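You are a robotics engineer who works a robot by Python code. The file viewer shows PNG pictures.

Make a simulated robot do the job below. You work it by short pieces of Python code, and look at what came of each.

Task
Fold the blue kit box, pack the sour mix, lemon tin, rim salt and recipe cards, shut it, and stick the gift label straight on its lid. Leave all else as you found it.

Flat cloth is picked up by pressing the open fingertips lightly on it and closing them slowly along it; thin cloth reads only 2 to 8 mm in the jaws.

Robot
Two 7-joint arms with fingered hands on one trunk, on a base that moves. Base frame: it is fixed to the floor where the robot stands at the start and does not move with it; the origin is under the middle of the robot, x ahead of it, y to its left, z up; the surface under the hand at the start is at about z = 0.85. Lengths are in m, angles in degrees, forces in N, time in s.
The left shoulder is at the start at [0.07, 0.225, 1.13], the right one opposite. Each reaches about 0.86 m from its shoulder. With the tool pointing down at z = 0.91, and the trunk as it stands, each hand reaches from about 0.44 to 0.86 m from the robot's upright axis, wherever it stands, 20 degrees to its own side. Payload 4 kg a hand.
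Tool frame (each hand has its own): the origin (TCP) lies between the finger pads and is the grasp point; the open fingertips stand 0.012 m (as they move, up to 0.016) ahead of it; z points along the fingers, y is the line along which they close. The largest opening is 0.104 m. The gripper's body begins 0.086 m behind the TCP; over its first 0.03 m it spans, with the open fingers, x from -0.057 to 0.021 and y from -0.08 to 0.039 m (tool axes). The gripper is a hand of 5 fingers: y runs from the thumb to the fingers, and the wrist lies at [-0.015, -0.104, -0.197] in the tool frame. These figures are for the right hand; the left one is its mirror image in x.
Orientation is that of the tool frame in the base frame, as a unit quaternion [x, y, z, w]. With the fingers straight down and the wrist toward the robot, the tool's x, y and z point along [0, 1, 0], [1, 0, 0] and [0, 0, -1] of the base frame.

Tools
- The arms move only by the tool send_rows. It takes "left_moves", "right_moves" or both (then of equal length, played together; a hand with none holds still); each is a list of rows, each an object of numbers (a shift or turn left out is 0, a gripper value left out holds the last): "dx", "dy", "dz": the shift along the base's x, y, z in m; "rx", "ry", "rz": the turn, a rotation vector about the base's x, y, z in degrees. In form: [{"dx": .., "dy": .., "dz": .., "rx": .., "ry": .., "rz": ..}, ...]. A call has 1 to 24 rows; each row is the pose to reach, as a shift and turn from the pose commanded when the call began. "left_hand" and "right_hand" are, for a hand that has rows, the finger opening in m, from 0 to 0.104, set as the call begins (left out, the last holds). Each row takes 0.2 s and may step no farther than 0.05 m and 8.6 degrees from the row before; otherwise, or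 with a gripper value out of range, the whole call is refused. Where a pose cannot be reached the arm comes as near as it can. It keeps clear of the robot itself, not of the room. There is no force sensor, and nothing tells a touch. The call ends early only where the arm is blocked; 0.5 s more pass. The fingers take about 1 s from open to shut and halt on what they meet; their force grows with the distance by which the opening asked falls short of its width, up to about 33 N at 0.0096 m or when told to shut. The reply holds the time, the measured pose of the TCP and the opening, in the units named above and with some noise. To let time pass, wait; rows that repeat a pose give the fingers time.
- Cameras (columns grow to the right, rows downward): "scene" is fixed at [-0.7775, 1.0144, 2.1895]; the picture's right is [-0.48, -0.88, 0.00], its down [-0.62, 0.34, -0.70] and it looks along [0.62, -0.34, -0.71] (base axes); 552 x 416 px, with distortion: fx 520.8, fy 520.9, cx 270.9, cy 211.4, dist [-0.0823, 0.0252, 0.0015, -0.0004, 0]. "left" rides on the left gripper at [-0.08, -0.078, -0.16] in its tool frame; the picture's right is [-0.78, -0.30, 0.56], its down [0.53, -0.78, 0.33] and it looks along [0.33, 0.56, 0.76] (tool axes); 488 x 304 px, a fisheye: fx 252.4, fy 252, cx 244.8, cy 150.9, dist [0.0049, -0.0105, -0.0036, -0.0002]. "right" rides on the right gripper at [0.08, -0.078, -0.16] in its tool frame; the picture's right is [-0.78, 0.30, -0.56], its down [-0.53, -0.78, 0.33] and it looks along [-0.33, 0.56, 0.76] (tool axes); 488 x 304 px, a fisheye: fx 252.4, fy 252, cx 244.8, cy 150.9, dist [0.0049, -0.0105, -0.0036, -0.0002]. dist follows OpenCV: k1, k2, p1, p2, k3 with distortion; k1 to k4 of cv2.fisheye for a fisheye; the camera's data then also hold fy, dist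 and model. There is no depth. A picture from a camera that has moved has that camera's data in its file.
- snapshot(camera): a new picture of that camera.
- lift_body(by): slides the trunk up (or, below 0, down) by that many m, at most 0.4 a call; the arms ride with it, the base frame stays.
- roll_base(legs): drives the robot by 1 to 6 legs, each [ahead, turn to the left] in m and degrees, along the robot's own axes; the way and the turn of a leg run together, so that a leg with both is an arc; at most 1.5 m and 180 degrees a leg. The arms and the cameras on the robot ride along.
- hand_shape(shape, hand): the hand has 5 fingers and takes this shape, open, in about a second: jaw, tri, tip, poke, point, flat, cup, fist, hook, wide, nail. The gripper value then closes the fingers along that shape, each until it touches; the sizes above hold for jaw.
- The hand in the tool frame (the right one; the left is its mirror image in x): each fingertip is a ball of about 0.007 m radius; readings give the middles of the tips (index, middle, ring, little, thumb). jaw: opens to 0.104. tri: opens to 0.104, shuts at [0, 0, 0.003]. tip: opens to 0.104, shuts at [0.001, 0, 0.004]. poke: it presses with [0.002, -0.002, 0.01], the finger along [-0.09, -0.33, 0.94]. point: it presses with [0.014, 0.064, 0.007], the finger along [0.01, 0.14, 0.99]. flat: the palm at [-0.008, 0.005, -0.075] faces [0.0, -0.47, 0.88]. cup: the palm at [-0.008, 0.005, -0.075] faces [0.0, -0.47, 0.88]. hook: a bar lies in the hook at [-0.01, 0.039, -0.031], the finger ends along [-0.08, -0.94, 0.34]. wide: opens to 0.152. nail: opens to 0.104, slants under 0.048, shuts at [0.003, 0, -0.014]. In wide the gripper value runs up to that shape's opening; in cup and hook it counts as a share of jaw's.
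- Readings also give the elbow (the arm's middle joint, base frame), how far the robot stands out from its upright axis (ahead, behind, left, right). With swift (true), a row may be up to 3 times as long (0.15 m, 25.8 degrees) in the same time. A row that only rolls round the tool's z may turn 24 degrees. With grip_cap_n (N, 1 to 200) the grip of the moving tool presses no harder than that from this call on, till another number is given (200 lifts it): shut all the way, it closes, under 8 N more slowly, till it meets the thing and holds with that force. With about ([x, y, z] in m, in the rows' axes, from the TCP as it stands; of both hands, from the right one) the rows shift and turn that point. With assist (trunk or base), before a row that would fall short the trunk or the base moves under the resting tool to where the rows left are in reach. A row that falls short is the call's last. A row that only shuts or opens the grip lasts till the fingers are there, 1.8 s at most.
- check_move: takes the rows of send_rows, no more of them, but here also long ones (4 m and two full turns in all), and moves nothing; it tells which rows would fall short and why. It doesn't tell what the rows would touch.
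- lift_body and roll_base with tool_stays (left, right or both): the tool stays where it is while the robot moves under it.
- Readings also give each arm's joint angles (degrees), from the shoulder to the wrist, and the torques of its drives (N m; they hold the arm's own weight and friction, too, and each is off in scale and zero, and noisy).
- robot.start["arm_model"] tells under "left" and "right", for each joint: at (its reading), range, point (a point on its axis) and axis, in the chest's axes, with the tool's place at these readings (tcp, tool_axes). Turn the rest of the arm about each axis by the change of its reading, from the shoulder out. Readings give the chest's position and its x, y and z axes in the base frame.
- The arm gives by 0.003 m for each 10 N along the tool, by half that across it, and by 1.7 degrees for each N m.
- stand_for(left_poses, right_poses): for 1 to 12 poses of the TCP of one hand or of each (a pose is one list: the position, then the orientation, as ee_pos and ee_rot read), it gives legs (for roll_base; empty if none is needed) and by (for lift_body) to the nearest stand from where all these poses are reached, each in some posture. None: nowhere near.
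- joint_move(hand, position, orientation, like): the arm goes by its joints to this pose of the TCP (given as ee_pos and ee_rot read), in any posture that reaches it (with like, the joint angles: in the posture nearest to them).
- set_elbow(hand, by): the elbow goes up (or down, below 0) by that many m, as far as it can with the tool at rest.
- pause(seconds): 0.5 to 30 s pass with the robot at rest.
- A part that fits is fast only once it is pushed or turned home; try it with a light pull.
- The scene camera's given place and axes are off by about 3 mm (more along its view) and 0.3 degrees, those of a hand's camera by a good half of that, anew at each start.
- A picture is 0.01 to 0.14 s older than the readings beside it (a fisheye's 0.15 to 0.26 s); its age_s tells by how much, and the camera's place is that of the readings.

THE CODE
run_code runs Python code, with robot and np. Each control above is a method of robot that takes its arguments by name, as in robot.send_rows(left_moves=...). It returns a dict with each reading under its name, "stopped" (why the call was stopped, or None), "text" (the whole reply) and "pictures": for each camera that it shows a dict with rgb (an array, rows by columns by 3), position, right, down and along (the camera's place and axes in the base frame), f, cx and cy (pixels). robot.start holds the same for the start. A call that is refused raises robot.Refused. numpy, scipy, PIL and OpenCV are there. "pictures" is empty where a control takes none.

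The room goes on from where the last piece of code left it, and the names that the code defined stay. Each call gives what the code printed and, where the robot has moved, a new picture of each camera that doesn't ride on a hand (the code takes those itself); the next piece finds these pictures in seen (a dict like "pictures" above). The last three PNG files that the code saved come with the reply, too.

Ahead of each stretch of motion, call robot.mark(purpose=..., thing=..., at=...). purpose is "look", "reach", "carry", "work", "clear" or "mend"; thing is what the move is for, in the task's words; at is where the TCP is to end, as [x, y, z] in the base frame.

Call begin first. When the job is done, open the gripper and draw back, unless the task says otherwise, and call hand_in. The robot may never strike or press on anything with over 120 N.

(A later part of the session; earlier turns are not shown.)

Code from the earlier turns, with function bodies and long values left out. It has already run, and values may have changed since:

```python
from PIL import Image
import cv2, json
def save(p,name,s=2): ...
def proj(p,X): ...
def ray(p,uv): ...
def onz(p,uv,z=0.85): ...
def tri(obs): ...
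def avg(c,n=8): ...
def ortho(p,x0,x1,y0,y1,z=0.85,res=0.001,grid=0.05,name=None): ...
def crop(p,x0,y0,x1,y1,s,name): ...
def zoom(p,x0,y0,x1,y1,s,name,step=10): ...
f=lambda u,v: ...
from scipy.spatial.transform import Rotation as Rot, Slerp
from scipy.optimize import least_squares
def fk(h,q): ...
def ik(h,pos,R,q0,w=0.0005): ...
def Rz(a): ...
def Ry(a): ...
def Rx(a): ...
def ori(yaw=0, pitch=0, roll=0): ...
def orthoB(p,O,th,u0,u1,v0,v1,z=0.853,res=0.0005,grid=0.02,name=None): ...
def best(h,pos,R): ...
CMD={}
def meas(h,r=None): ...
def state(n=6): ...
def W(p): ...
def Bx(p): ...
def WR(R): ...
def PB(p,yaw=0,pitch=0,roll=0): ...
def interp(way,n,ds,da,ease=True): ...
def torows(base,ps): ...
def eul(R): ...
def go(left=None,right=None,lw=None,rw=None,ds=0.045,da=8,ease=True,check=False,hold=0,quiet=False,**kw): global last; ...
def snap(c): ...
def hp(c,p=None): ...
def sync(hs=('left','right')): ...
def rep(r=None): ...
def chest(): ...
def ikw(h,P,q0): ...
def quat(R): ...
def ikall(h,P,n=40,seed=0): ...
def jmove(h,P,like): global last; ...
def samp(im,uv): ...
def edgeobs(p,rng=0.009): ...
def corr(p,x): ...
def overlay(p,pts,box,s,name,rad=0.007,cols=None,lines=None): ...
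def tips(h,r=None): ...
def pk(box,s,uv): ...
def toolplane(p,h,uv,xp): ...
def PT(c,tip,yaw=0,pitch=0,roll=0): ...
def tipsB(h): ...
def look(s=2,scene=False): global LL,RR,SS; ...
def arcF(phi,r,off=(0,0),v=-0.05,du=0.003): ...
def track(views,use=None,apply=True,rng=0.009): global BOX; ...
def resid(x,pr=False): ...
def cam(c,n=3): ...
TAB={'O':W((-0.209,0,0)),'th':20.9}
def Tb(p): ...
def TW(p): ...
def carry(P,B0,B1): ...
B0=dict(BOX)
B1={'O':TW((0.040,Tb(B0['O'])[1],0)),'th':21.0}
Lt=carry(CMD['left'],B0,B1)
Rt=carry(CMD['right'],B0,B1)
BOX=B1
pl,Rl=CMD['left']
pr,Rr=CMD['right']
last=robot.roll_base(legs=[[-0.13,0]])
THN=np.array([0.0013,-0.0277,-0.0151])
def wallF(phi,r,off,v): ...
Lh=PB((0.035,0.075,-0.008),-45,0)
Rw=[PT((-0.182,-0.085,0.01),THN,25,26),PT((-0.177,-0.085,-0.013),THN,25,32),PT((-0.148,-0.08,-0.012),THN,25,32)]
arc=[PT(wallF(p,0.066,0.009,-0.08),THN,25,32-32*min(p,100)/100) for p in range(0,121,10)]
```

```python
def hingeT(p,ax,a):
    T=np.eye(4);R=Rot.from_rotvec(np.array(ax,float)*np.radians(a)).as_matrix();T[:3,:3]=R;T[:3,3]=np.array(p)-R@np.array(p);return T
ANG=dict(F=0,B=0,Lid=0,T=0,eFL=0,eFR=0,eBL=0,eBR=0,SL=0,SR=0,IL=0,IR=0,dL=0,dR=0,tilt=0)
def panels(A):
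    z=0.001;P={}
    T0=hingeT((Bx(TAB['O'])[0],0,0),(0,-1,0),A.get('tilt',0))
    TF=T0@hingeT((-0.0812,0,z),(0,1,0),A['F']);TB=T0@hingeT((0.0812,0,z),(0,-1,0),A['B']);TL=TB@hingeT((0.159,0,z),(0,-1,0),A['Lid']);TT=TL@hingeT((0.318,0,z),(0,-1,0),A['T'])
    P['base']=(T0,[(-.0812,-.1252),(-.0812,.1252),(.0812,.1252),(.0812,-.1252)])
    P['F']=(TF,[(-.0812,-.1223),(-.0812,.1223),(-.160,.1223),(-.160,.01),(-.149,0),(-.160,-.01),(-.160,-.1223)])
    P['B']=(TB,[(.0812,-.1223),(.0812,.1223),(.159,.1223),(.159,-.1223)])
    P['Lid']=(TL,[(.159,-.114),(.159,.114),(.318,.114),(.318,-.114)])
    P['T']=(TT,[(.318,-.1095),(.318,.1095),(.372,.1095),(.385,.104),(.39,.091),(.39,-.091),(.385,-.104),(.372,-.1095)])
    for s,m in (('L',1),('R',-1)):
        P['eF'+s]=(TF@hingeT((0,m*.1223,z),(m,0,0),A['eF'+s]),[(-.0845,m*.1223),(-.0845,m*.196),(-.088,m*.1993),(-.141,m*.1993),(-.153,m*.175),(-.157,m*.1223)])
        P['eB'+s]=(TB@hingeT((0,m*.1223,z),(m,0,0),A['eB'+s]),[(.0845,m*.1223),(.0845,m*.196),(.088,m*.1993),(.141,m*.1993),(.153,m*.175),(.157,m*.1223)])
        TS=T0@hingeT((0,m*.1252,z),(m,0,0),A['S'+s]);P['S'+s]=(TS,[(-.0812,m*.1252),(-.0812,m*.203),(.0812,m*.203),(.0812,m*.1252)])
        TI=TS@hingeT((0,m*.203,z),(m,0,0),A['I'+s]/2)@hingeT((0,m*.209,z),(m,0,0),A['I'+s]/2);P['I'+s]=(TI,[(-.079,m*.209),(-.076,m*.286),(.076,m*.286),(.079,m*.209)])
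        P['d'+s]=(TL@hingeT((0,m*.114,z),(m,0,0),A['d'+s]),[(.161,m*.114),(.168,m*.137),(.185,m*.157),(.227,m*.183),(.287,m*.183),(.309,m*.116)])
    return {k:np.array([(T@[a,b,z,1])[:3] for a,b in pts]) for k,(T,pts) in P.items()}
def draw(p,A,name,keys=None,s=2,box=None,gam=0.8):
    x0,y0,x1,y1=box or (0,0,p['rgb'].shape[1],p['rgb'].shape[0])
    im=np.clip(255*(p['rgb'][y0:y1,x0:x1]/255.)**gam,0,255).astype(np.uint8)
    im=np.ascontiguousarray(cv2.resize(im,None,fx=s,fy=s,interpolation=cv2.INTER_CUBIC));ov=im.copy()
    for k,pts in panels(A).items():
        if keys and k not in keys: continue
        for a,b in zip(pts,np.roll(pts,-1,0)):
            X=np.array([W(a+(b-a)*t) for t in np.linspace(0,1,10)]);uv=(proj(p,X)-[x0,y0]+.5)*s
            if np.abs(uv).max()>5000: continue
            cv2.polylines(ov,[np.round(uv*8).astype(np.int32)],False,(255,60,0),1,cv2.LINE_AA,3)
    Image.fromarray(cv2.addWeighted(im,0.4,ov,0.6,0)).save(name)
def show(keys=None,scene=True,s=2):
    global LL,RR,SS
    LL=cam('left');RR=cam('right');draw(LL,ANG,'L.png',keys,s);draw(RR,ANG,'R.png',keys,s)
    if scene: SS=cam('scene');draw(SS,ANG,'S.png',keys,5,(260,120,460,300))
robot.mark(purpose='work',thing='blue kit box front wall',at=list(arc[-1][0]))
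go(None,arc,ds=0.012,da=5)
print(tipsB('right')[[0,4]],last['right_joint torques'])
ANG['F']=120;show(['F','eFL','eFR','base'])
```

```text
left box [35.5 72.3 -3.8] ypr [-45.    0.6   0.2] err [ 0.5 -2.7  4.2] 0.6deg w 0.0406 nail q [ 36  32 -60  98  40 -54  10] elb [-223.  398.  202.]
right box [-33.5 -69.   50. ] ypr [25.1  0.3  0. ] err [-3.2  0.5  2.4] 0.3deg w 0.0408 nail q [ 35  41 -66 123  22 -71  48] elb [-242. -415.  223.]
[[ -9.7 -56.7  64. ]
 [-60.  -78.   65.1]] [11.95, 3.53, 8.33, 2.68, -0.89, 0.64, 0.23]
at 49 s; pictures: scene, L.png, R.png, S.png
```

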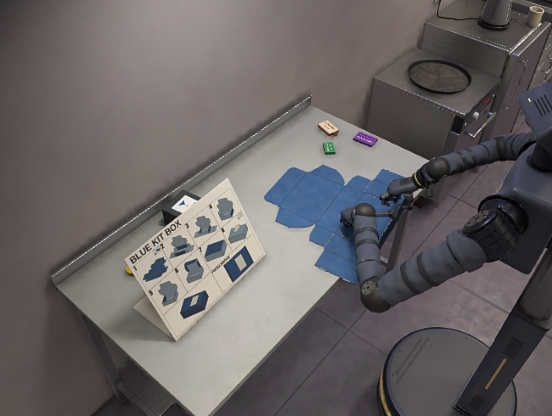

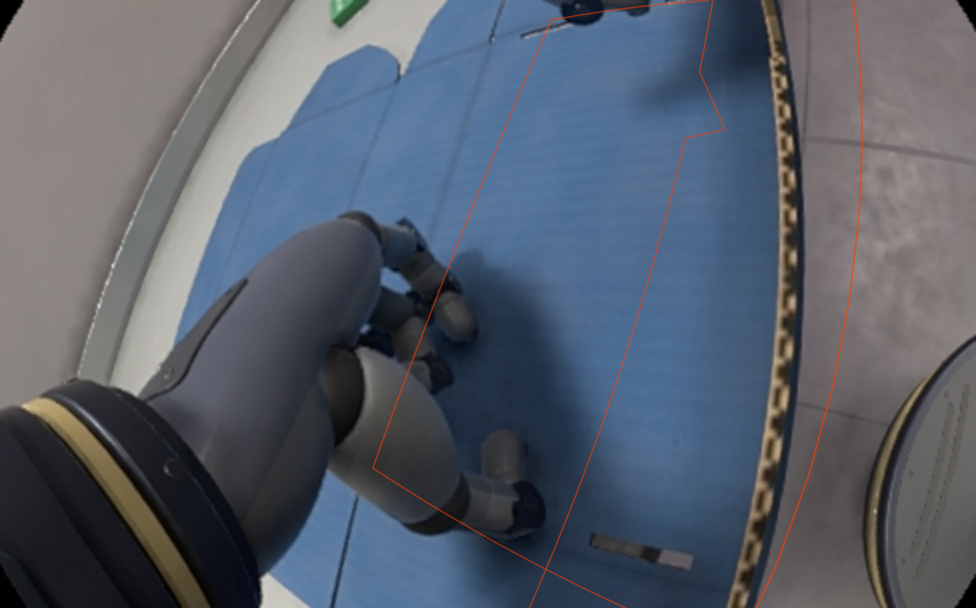

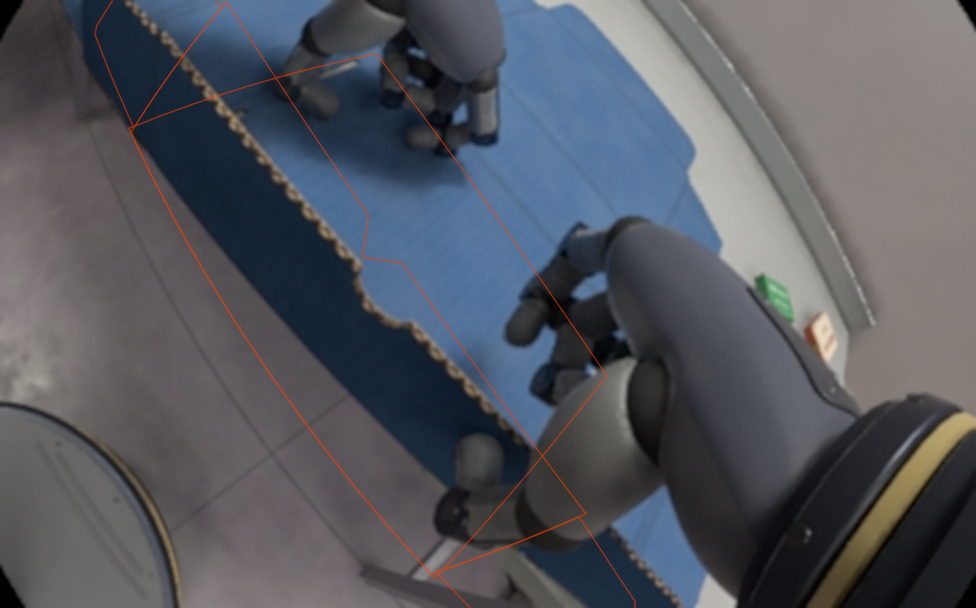

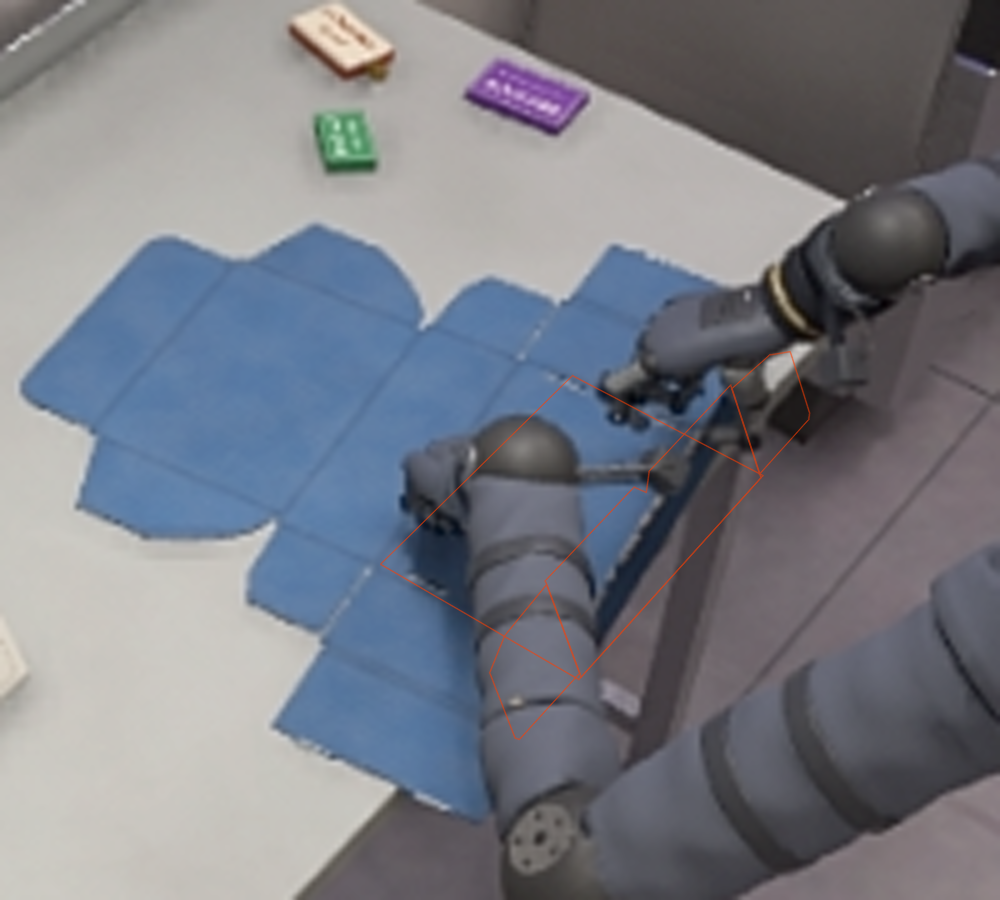

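```python
def fitpts(obs,init=None):
    # obs: list of (picture, uv, blank point (u,v)) on the flat parts
    global BOX
    X=np.array([onz(p,uv,0.8525)[0] for p,uv,b in obs]);Bp=np.array([[b[0],b[1],0] for p,uv,b in obs])
    s=least_squares(lambda x:((Bp@Rz(x[2]).T+[x[0],x[1],0]-X)[:,:2]).ravel()*1000,[*BOX['O'][:2],BOX['th']])
    BOX={'O':np.array([s.x[0],s.x[1],0.85]),'th':float(s.x[2])};print('fit',Tb(BOX['O']),BOX['th'],s.fun.round(1))
h2=lambda u,v:((u+.5)/2-.5,(v+.5)/2-.5)
h5=lambda u,v:(260+(u+.5)/5-.5,120+(v+.5)/5-.5)
fitpts([(SS,h5(424,328),(0.159,-0.116)),(SS,h5(274,522),(0.159,0.116)),(SS,h5(614,245),(0.076,-0.286)),(SS,h5(275,724),(0.076,0.286))])
FLAT=['cb','cs','cl','dust','tuck','tuckw','ct','inner','innerB','cd']
track([LL,RR,SS],use=FLAT,rng=0.008)
print(Tb(BOX['O']),BOX['th']);rep()
def wallang(p,uv,key,ia,ib,rng=(0,170)):
    best=[]
    for a in np.arange(*rng,0.5):
        A=dict(ANG);A[key]=a;P=panels(A)[key];X=np.array([W(P[ia]+(P[ib]-P[ia])*t) for t in np.linspace(0,1,60)])
        best.append((np.linalg.norm(proj(p,X)-uv,axis=1).min(),a))
    return min(best)
print(wallang(LL,h2(787,250),'F',2,6),wallang(LL,h2(755,540),'F',2,6),wallang(RR,h2(290,190),'F',2,6),wallang(RR,h2(470,390),'F',2,6))
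ANG['F']=100;draw(LL,ANG,'L.png');draw(RR,ANG,'R.png')
```

```text
fit [0.0611 0.0061 0.    ] 29.662322319679294 [-1.7  1.2  0.6 -5.9  1.8  0.5 -0.7  4.2]
n 112 rms px 0.65 shift [ 1.4 -3.1  0. ] dth -0.11
[0.0629 0.0033 0.    ] 29.550221597569347
left box [26.1 74.  -3.8] ypr [-53.4   0.6   0.2] err [ 0.1 -2.7  4.2] 0.6deg w 0.0406 nail q [ 36  32 -60  98  40 -54  10] elb [-182.  435.  202.]
right box [-63.  -55.6  50. ] ypr [16.7  0.3  0. ] err [-3.1  1.   2.4] 0.3deg w 0.0408 nail q [ 35  41 -66 123  22 -71  48] elb [-320. -367.  223.]
(np.float64(0.8693220199536972), np.float64(89.0)) (np.float64(5.111400885964661), np.float64(88.5)) (np.float64(1.9047724036370446), np.float64(89.0)) (np.float64(0.8089934914802048), np.float64(88.5))
at 49 s; pictures: L.png, R.png
```

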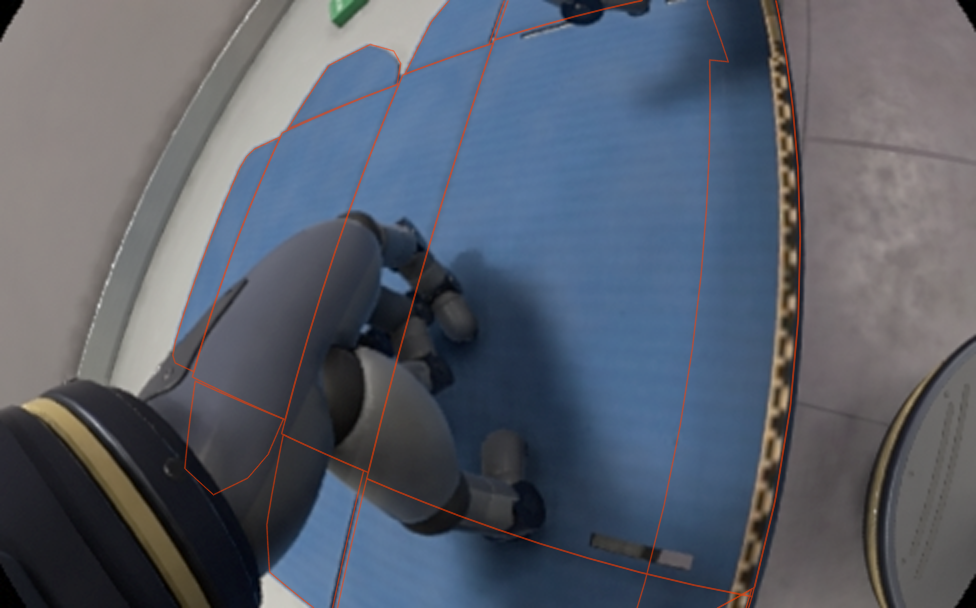

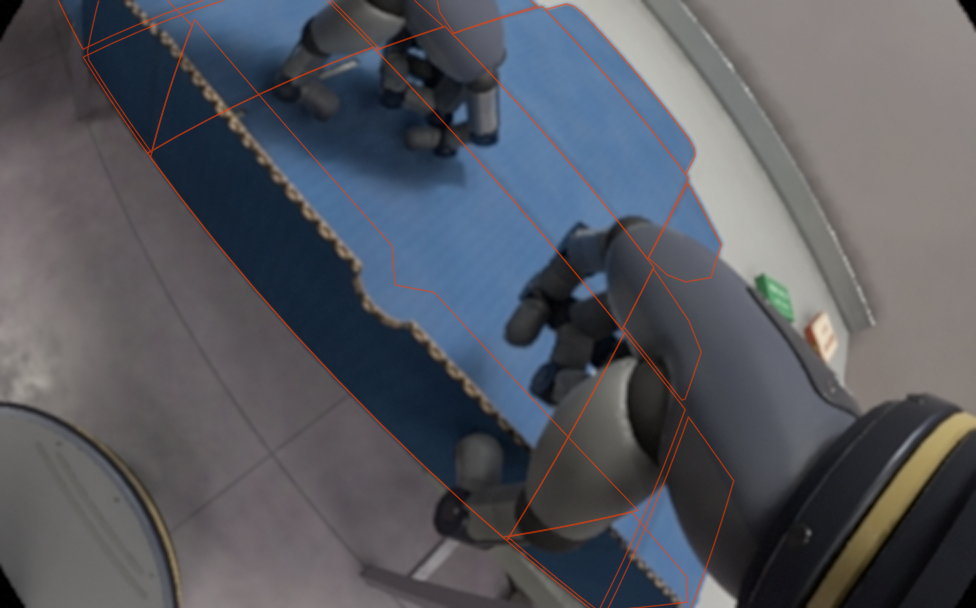

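```python
print(last['right_fingertips'][4],last['right_joint torques'])
robot.mark(purpose='clear',thing='blue kit box front wall',at=list(PT(wallF(50,0.066,0.009,-0.063),THN,17,12)[0]))
go(None,[PT(wallF(p,0.066,0.009,-0.063),THN,17,(90-p)*0.3) for p in (80,70,60,50)],ds=0.015,da=5)
print(last['right_fingertips'][4],last['right_joint torques'])
ANG['F']=70;show(['F','eFL','eFR','base'],scene=False)
```

```text
[0.0031, -0.0277, -0.0152] [11.95, 3.53, 8.33, 2.68, -0.89, 0.64, 0.23]
left box [26.3 75.1 -3.4] ypr [-53.4   0.8   0. ] err [ 0.4 -1.6  4.6] 0.8deg w 0.0407 nail q [ 36  32 -60  98  40 -54  10] elb [-182.  435.  202.]
right box [-102.9  -55.1   38.1] ypr [16.9 12.1 -0.1] err [-1.6  0.3  1.4] 0.2deg w 0.0406 nail q [ 21  48 -66 130  -2 -60  57] elb [-385. -384.  216.]
[0.0024, -0.0287, -0.0149] [7.81, 4.16, 6.79, 4.56, -0.71, 0.25, 0.13]
at 51 s; pictures: scene, L.png, R.png
```

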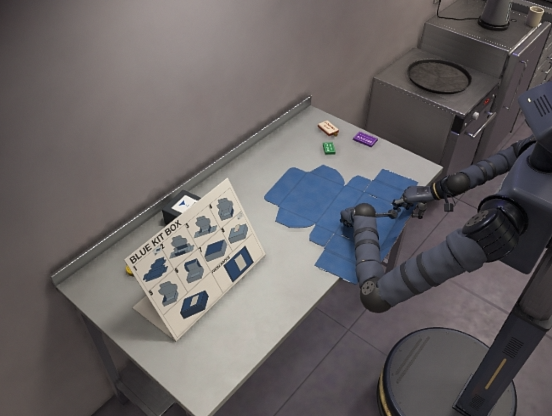

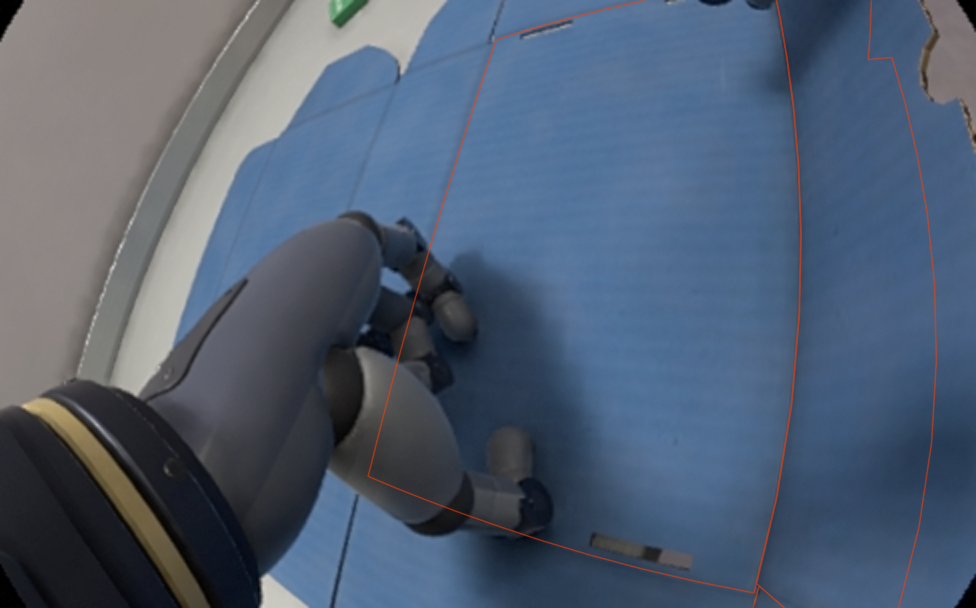

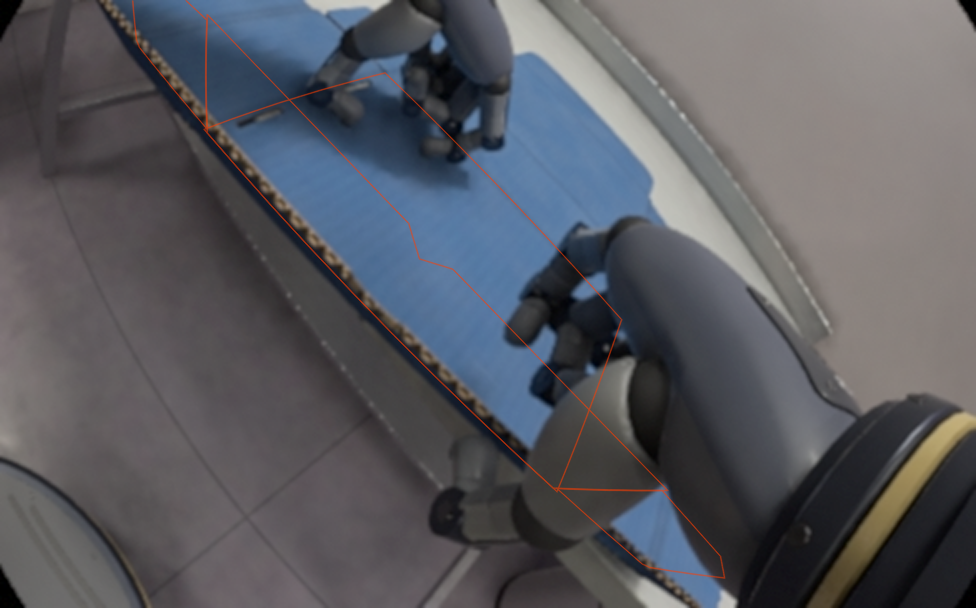

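```python
print(wallang(LL,h2(968,120),'F',2,6),wallang(RR,h2(290,220),'F',2,6),wallang(RR,h2(480,410),'F',2,6))
t=tipsB('right')[4]/1000;print(t, np.degrees(np.arctan2(t[2]-0.0015,-(t[0]+0.0812))),np.hypot(t[2]-0.0015,t[0]+0.0812))
zoom(RR,180,180,300,304,7,'a.png')
```

```text
(np.float64(0.82310356058846), np.float64(55.0)) (np.float64(0.16582612897467525), np.float64(50.5)) (np.float64(1.427466356697801), np.float64(51.0))
[-0.1334 -0.0618  0.0467] 40.88930116434742 0.06904983707439144
at 51 s; pictures: a.png
```

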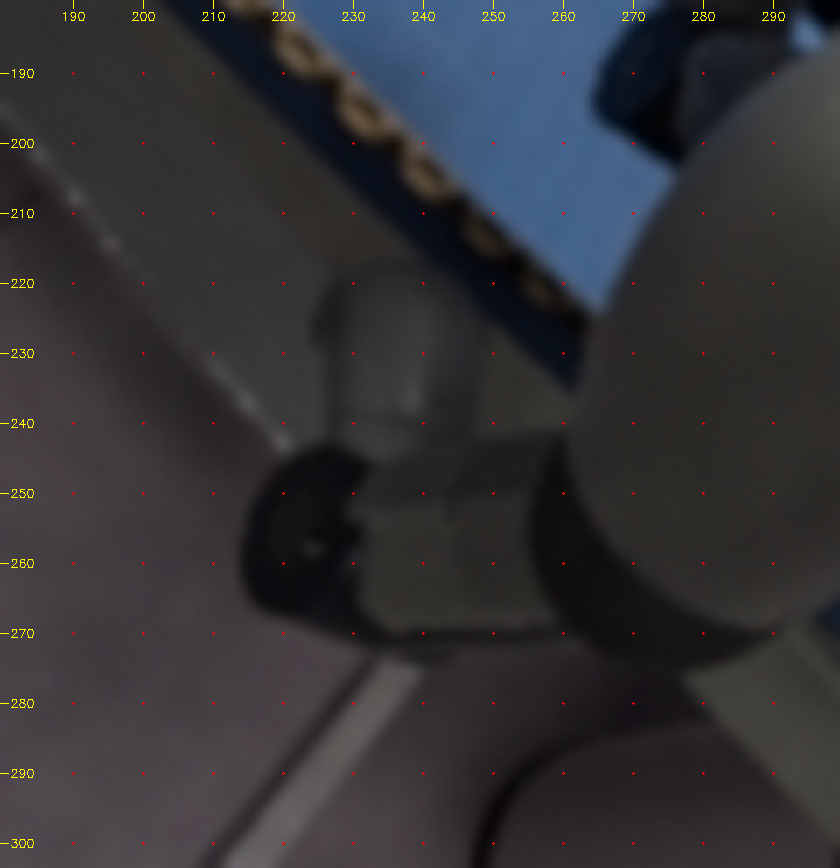

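```python
go(None,[PT(wallF(p,0.068,0.009,-0.063),THN,17,(90-p)*0.33) for p in (40,30,22)],ds=0.015,da=5)
print(last['right_fingertips'][4],last['right_joint torques'])
ANG['F']=45;show(['F','eFL','eFR','base'],scene=False)
```

```text
left box [26.2 73.7 -3.7] ypr [-53.5   0.9   0.1] err [ 0.3 -3.   4.3] 0.9deg w 0.0405 nail q [ 36  32 -60  98  40 -54  10] elb [-187.  438.  201.]
right box [-116.6  -54.5   16.1] ypr [17.  22.5 -0. ] err [0.7 0.6 1.3] 0.0deg w 0.0406 nail q [ 10  49 -66 127 -26 -49  69] elb [-428. -383.  209.]
[0.0015, -0.0281, -0.0152] [5.29, 5.46, 4.63, 4.61, -0.4, 0.06, 0.12]
at 52 s; pictures: scene, L.png, R.png
```

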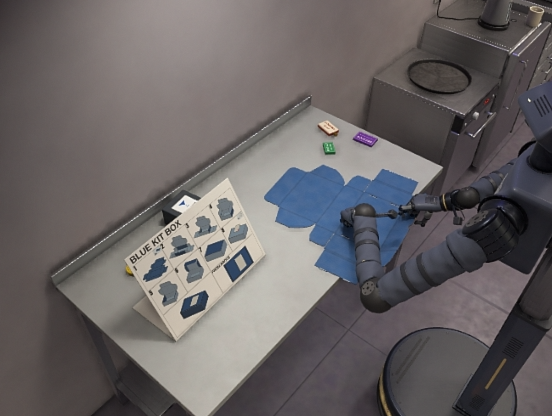

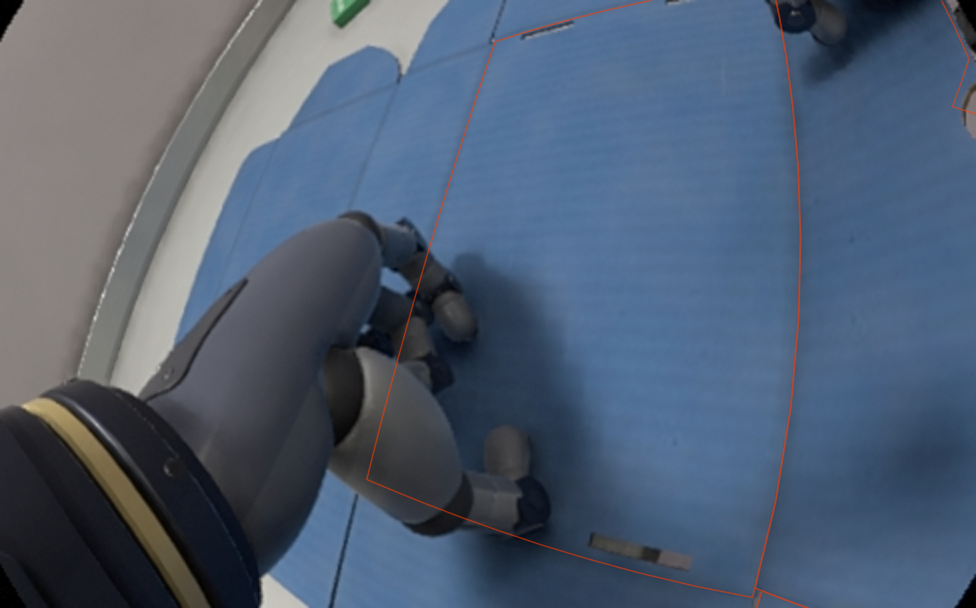

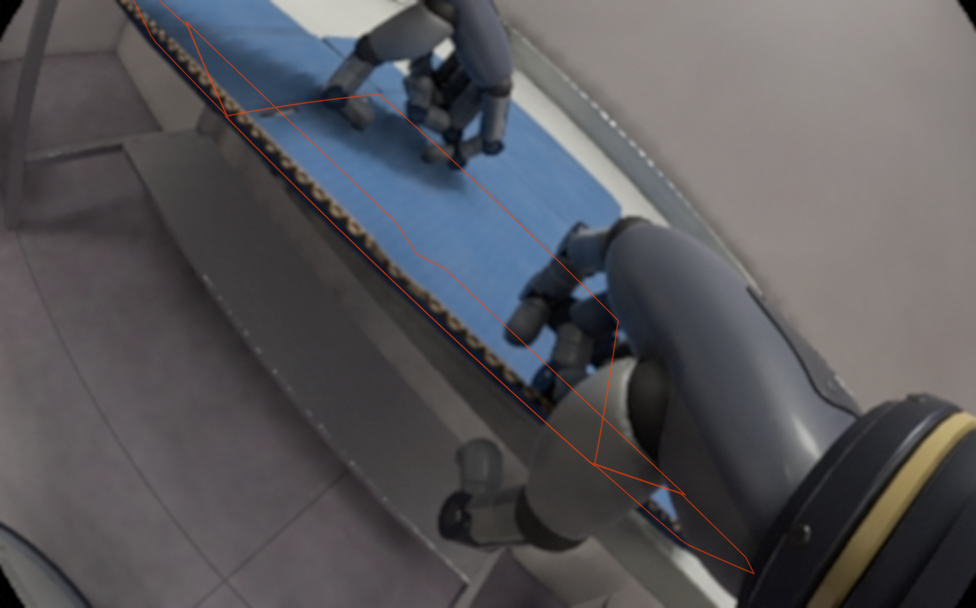

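```python
print(wallang(LL,h2(966,112),'F',3,4),wallang(RR,h2(300,183),'F',2,6),wallang(RR,h2(490,360),'F',2,6))
ANG['F']=36
draw(RR,ANG,'R.png',['F','eFL','eFR'],3,gam=0.6);SS=cam('scene');draw(SS,ANG,'S.png',None,5,(260,120,460,300))
print(tipsB('right'))
```

```text
(np.float64(0.08146147471958395), np.float64(44.0)) (np.float64(0.7917484770063066), np.float64(36.5)) (np.float64(1.4029890474711684), np.float64(37.0))
[[ -98.2  -47.8   39.2]
 [-134.3  -69.7   58.3]
 [-135.3  -86.4   64.2]
 [-135.6  -97.6   69.7]
 [-147.4  -62.4   19.4]]
at 52 s; pictures: R.png, S.png
```

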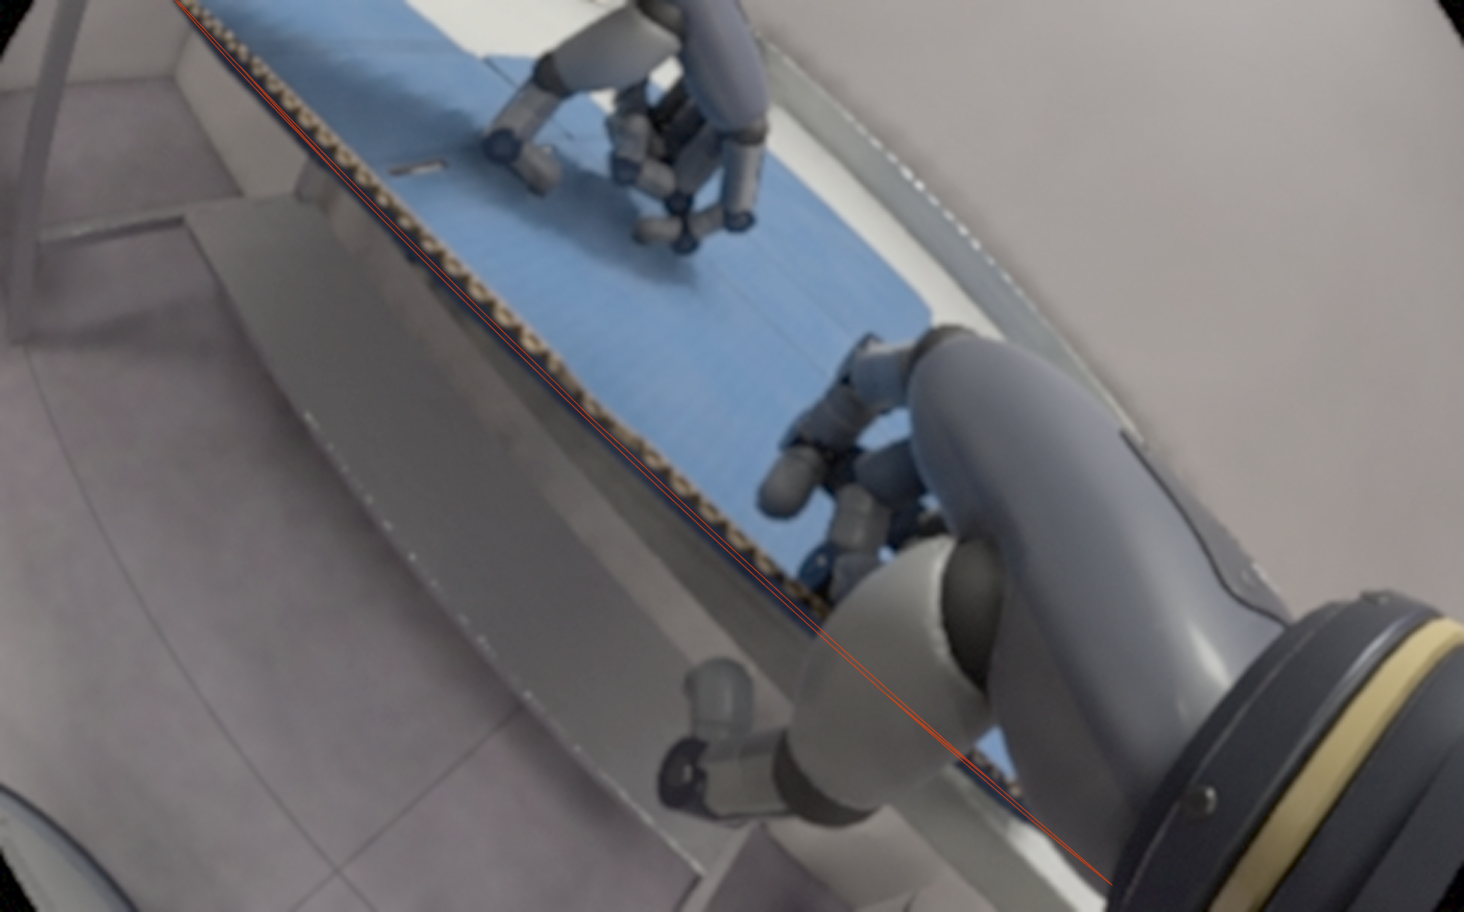

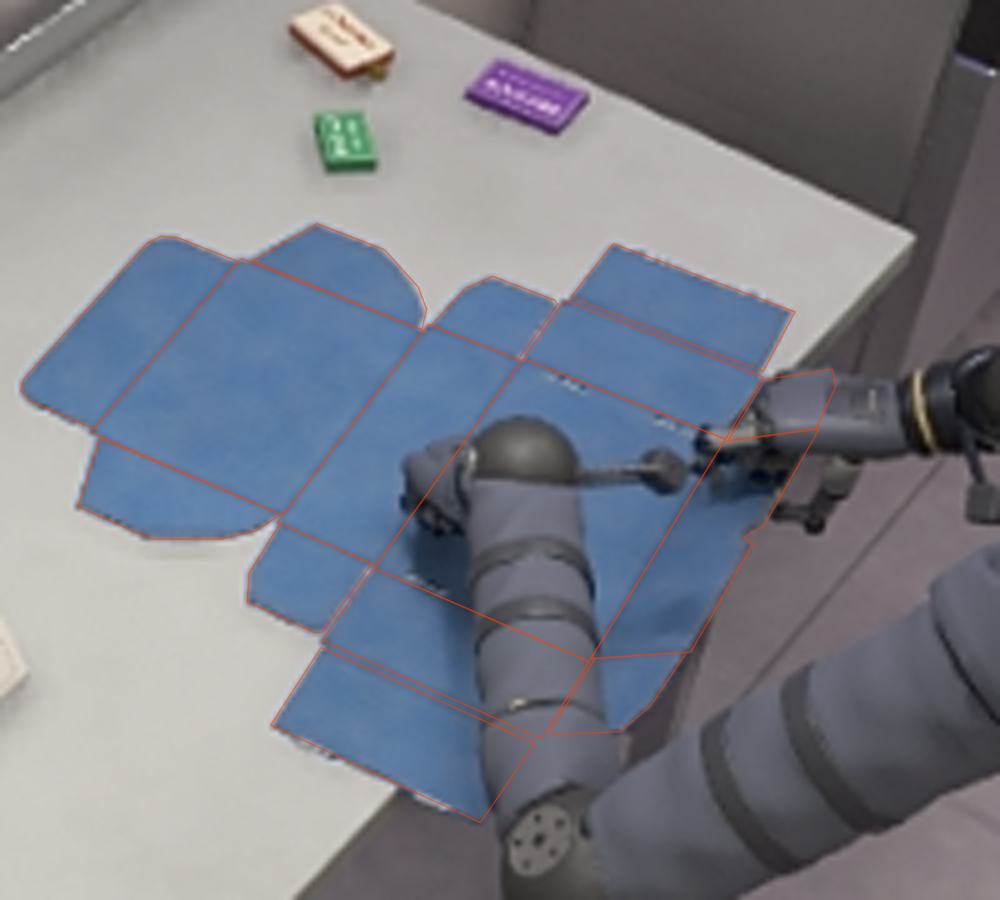

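```python
TLOG=[]
_go=go
def go(*a,**k):
    r=_go(*a,**k)
    if not k.get('check'): TLOG.append({h:(np.array(last[h+'_joint angles']),np.array(last[h+'_joint torques'])) for h in ('left','right')})
    return r
Lw=[PB((0.028,0.074,0.012),-53,0),PB((0.048,0.035,0.035),-85,0)]
Rw=PT(wallF(38,0.068,0.0095,-0.072),THN,10,12)
go(Lw+[PB((0.048,0.035,0.009),-85,0)],Rw,check=True)
robot.mark(purpose='mend',thing='blue kit box base panel, firmer hold',at=list(W((0.048,0.035,0.009))))
go(None,Rw,ds=0.02,quiet=True)
go([PB((0.028,0.074,0.02),-55,0),PB((0.04,0.05,0.04),-72,0)],None,ds=0.02,quiet=True)
go(PB((0.048,0.035,0.03),-85,0),None,lw=0.104,ds=0.005,da=3)
print(last['left_fingertips'])
show(['F','eFL','eFR','base'],scene=False)
```

```text
7 rows; every row is in reach
left fingertips at the last pose, as now bent (base frame): [[0.215, 0.11, 0.872], [0.206, 0.141, 0.905], [0.217, 0.153, 0.913], [0.226, 0.16, 0.919], [0.182, 0.154, 0.873]]
right fingertips at the last pose, as now bent (base frame): [[0.131, -0.018, 0.896], [0.109, -0.049, 0.921], [0.115, -0.065, 0.929], [0.121, -0.075, 0.935], [0.089, -0.052, 0.885]]
left box [47.3 34.2 29.6] ypr [-85.   -0.    0.2] err [-0.7 -0.8 -0.4] 0.2deg w 0.0999 nail q [ 49  24 -64  83  72 -59 -33] elb [-129.  391.  236.]
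right box [-110.5  -67.2   27.3] ypr [10.1 12.  -0.2] err [0.1 0.9 0.9] 0.2deg w 0.0406 nail q [ 16  47 -65 130  -8 -64  62] elb [-401. -377.  202.]
[[0.0005, 0.0544, 0.004], [0.0082, -0.0036, -0.0473], [0.0246, -0.0073, -0.0551], [0.0364, -0.0083, -0.0616], [-0.0002, -0.0596, 0.0011]]
at 56 s; pictures: scene, L.png, R.png
```

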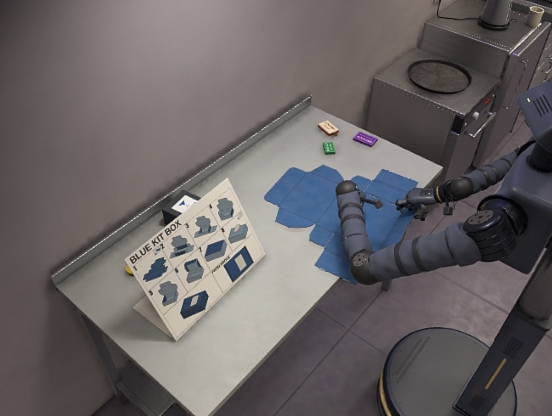

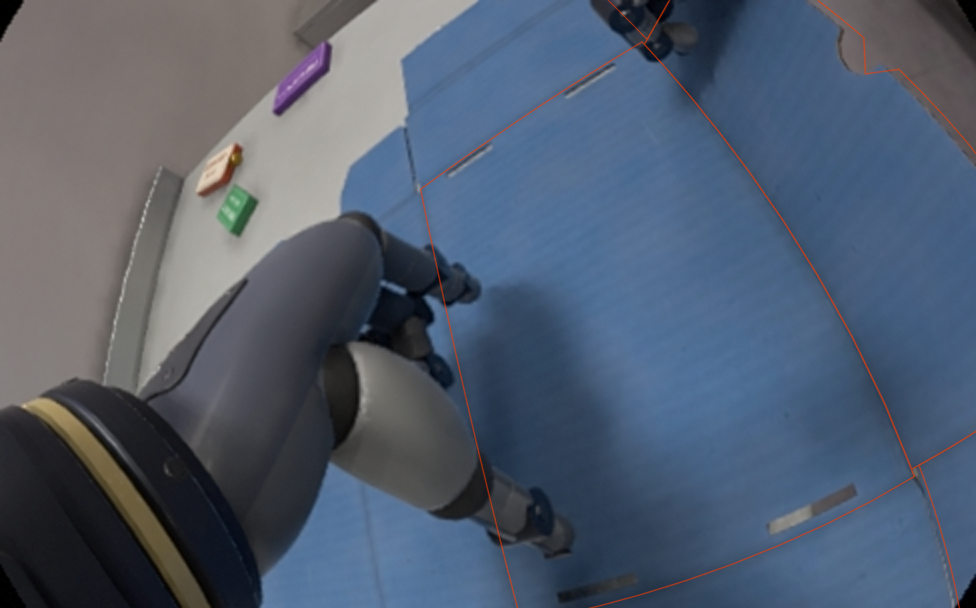

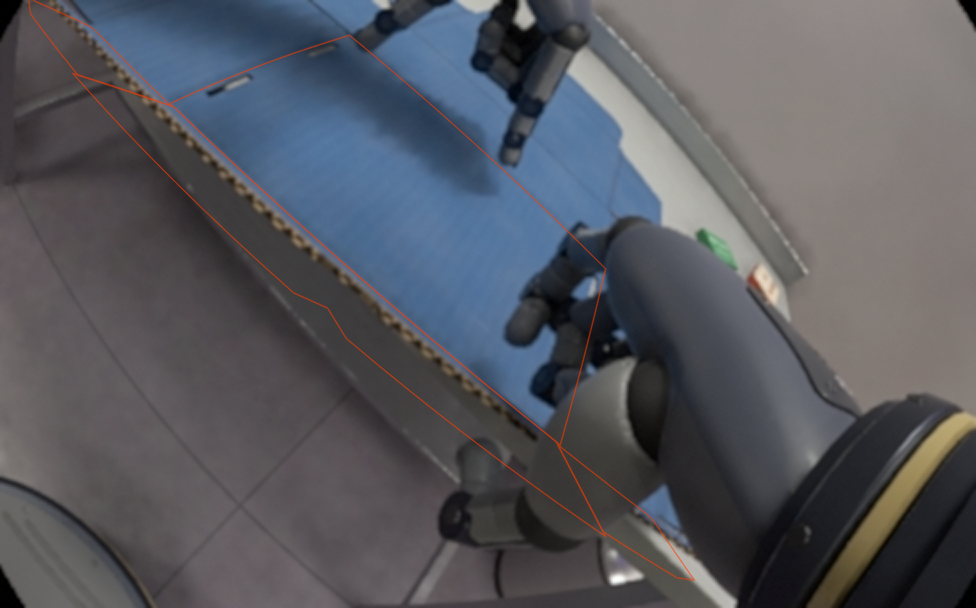

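```python
print(wallang(RR,h2(290,230),'F',2,6),wallang(LL,h2(940,118),'F',2,6))
robot.mark(purpose='work',thing='blue kit box front wall',at=list(PT(wallF(140,0.066,0.0095,-0.075),THN,10,0)[0]))
go(PB((0.048,0.035,0.008),-85,0),None,ds=0.01)
arc=[PT(wallF(p,0.066,0.0095,-0.075),THN,10,max(0,12-(p-40)*0.24)) for p in range(50,141,10)]
go(None,arc,ds=0.012,da=5)
print(tipsB('left')[[0,4]],tipsB('right')[[0,4]],last['right_joint torques'])
ANG['F']=138;show(['F','eFL','eFR','base'],scene=True)
```

```text
(np.float64(1.5040504599043285), np.float64(45.5)) (np.float64(0.4069083597585944), np.float64(22.5))
left box [47.  34.1 10.4] ypr [-84.8   0.3   0.3] err [-1.  -0.9  2.4] 0.5deg w 0.1008 nail q [ 47  24 -64  80  72 -57 -36] elb [-134.  389.  229.]
right box [-112.5  -66.9   27.7] ypr [10.  12.1 -0.1] err [-1.8  1.1  1.3] 0.2deg w 0.0406 nail q [ 16  47 -65 130  -8 -64  62] elb [-402. -379.  204.]
left box [47.8 35.4 10.8] ypr [-84.7   0.1   0.4] err [-0.2  0.4  2.8] 0.5deg w 0.1017 nail q [ 48  24 -64  80  72 -57 -35] elb [-133.  388.  227.]
right box [-11.5 -71.8  37.4] ypr [10.1  0.1  0.3] err [-2.2 -0.3  1.8] 0.3deg w 0.041 nail q [ 35  37 -61 112  22 -70  47] elb [-303. -346.  209.]
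[[ 52.  -22.6   7.7]
 [ 42.1  94.9   8.8]] [[ 14.8 -66.1  51.4]
 [-39.7 -72.3  52.1]] [12.72, 2.18, 7.62, 3.41, -0.79, 0.93, 0.28]
at 60 s; pictures: scene, L.png, R.png, S.png
```

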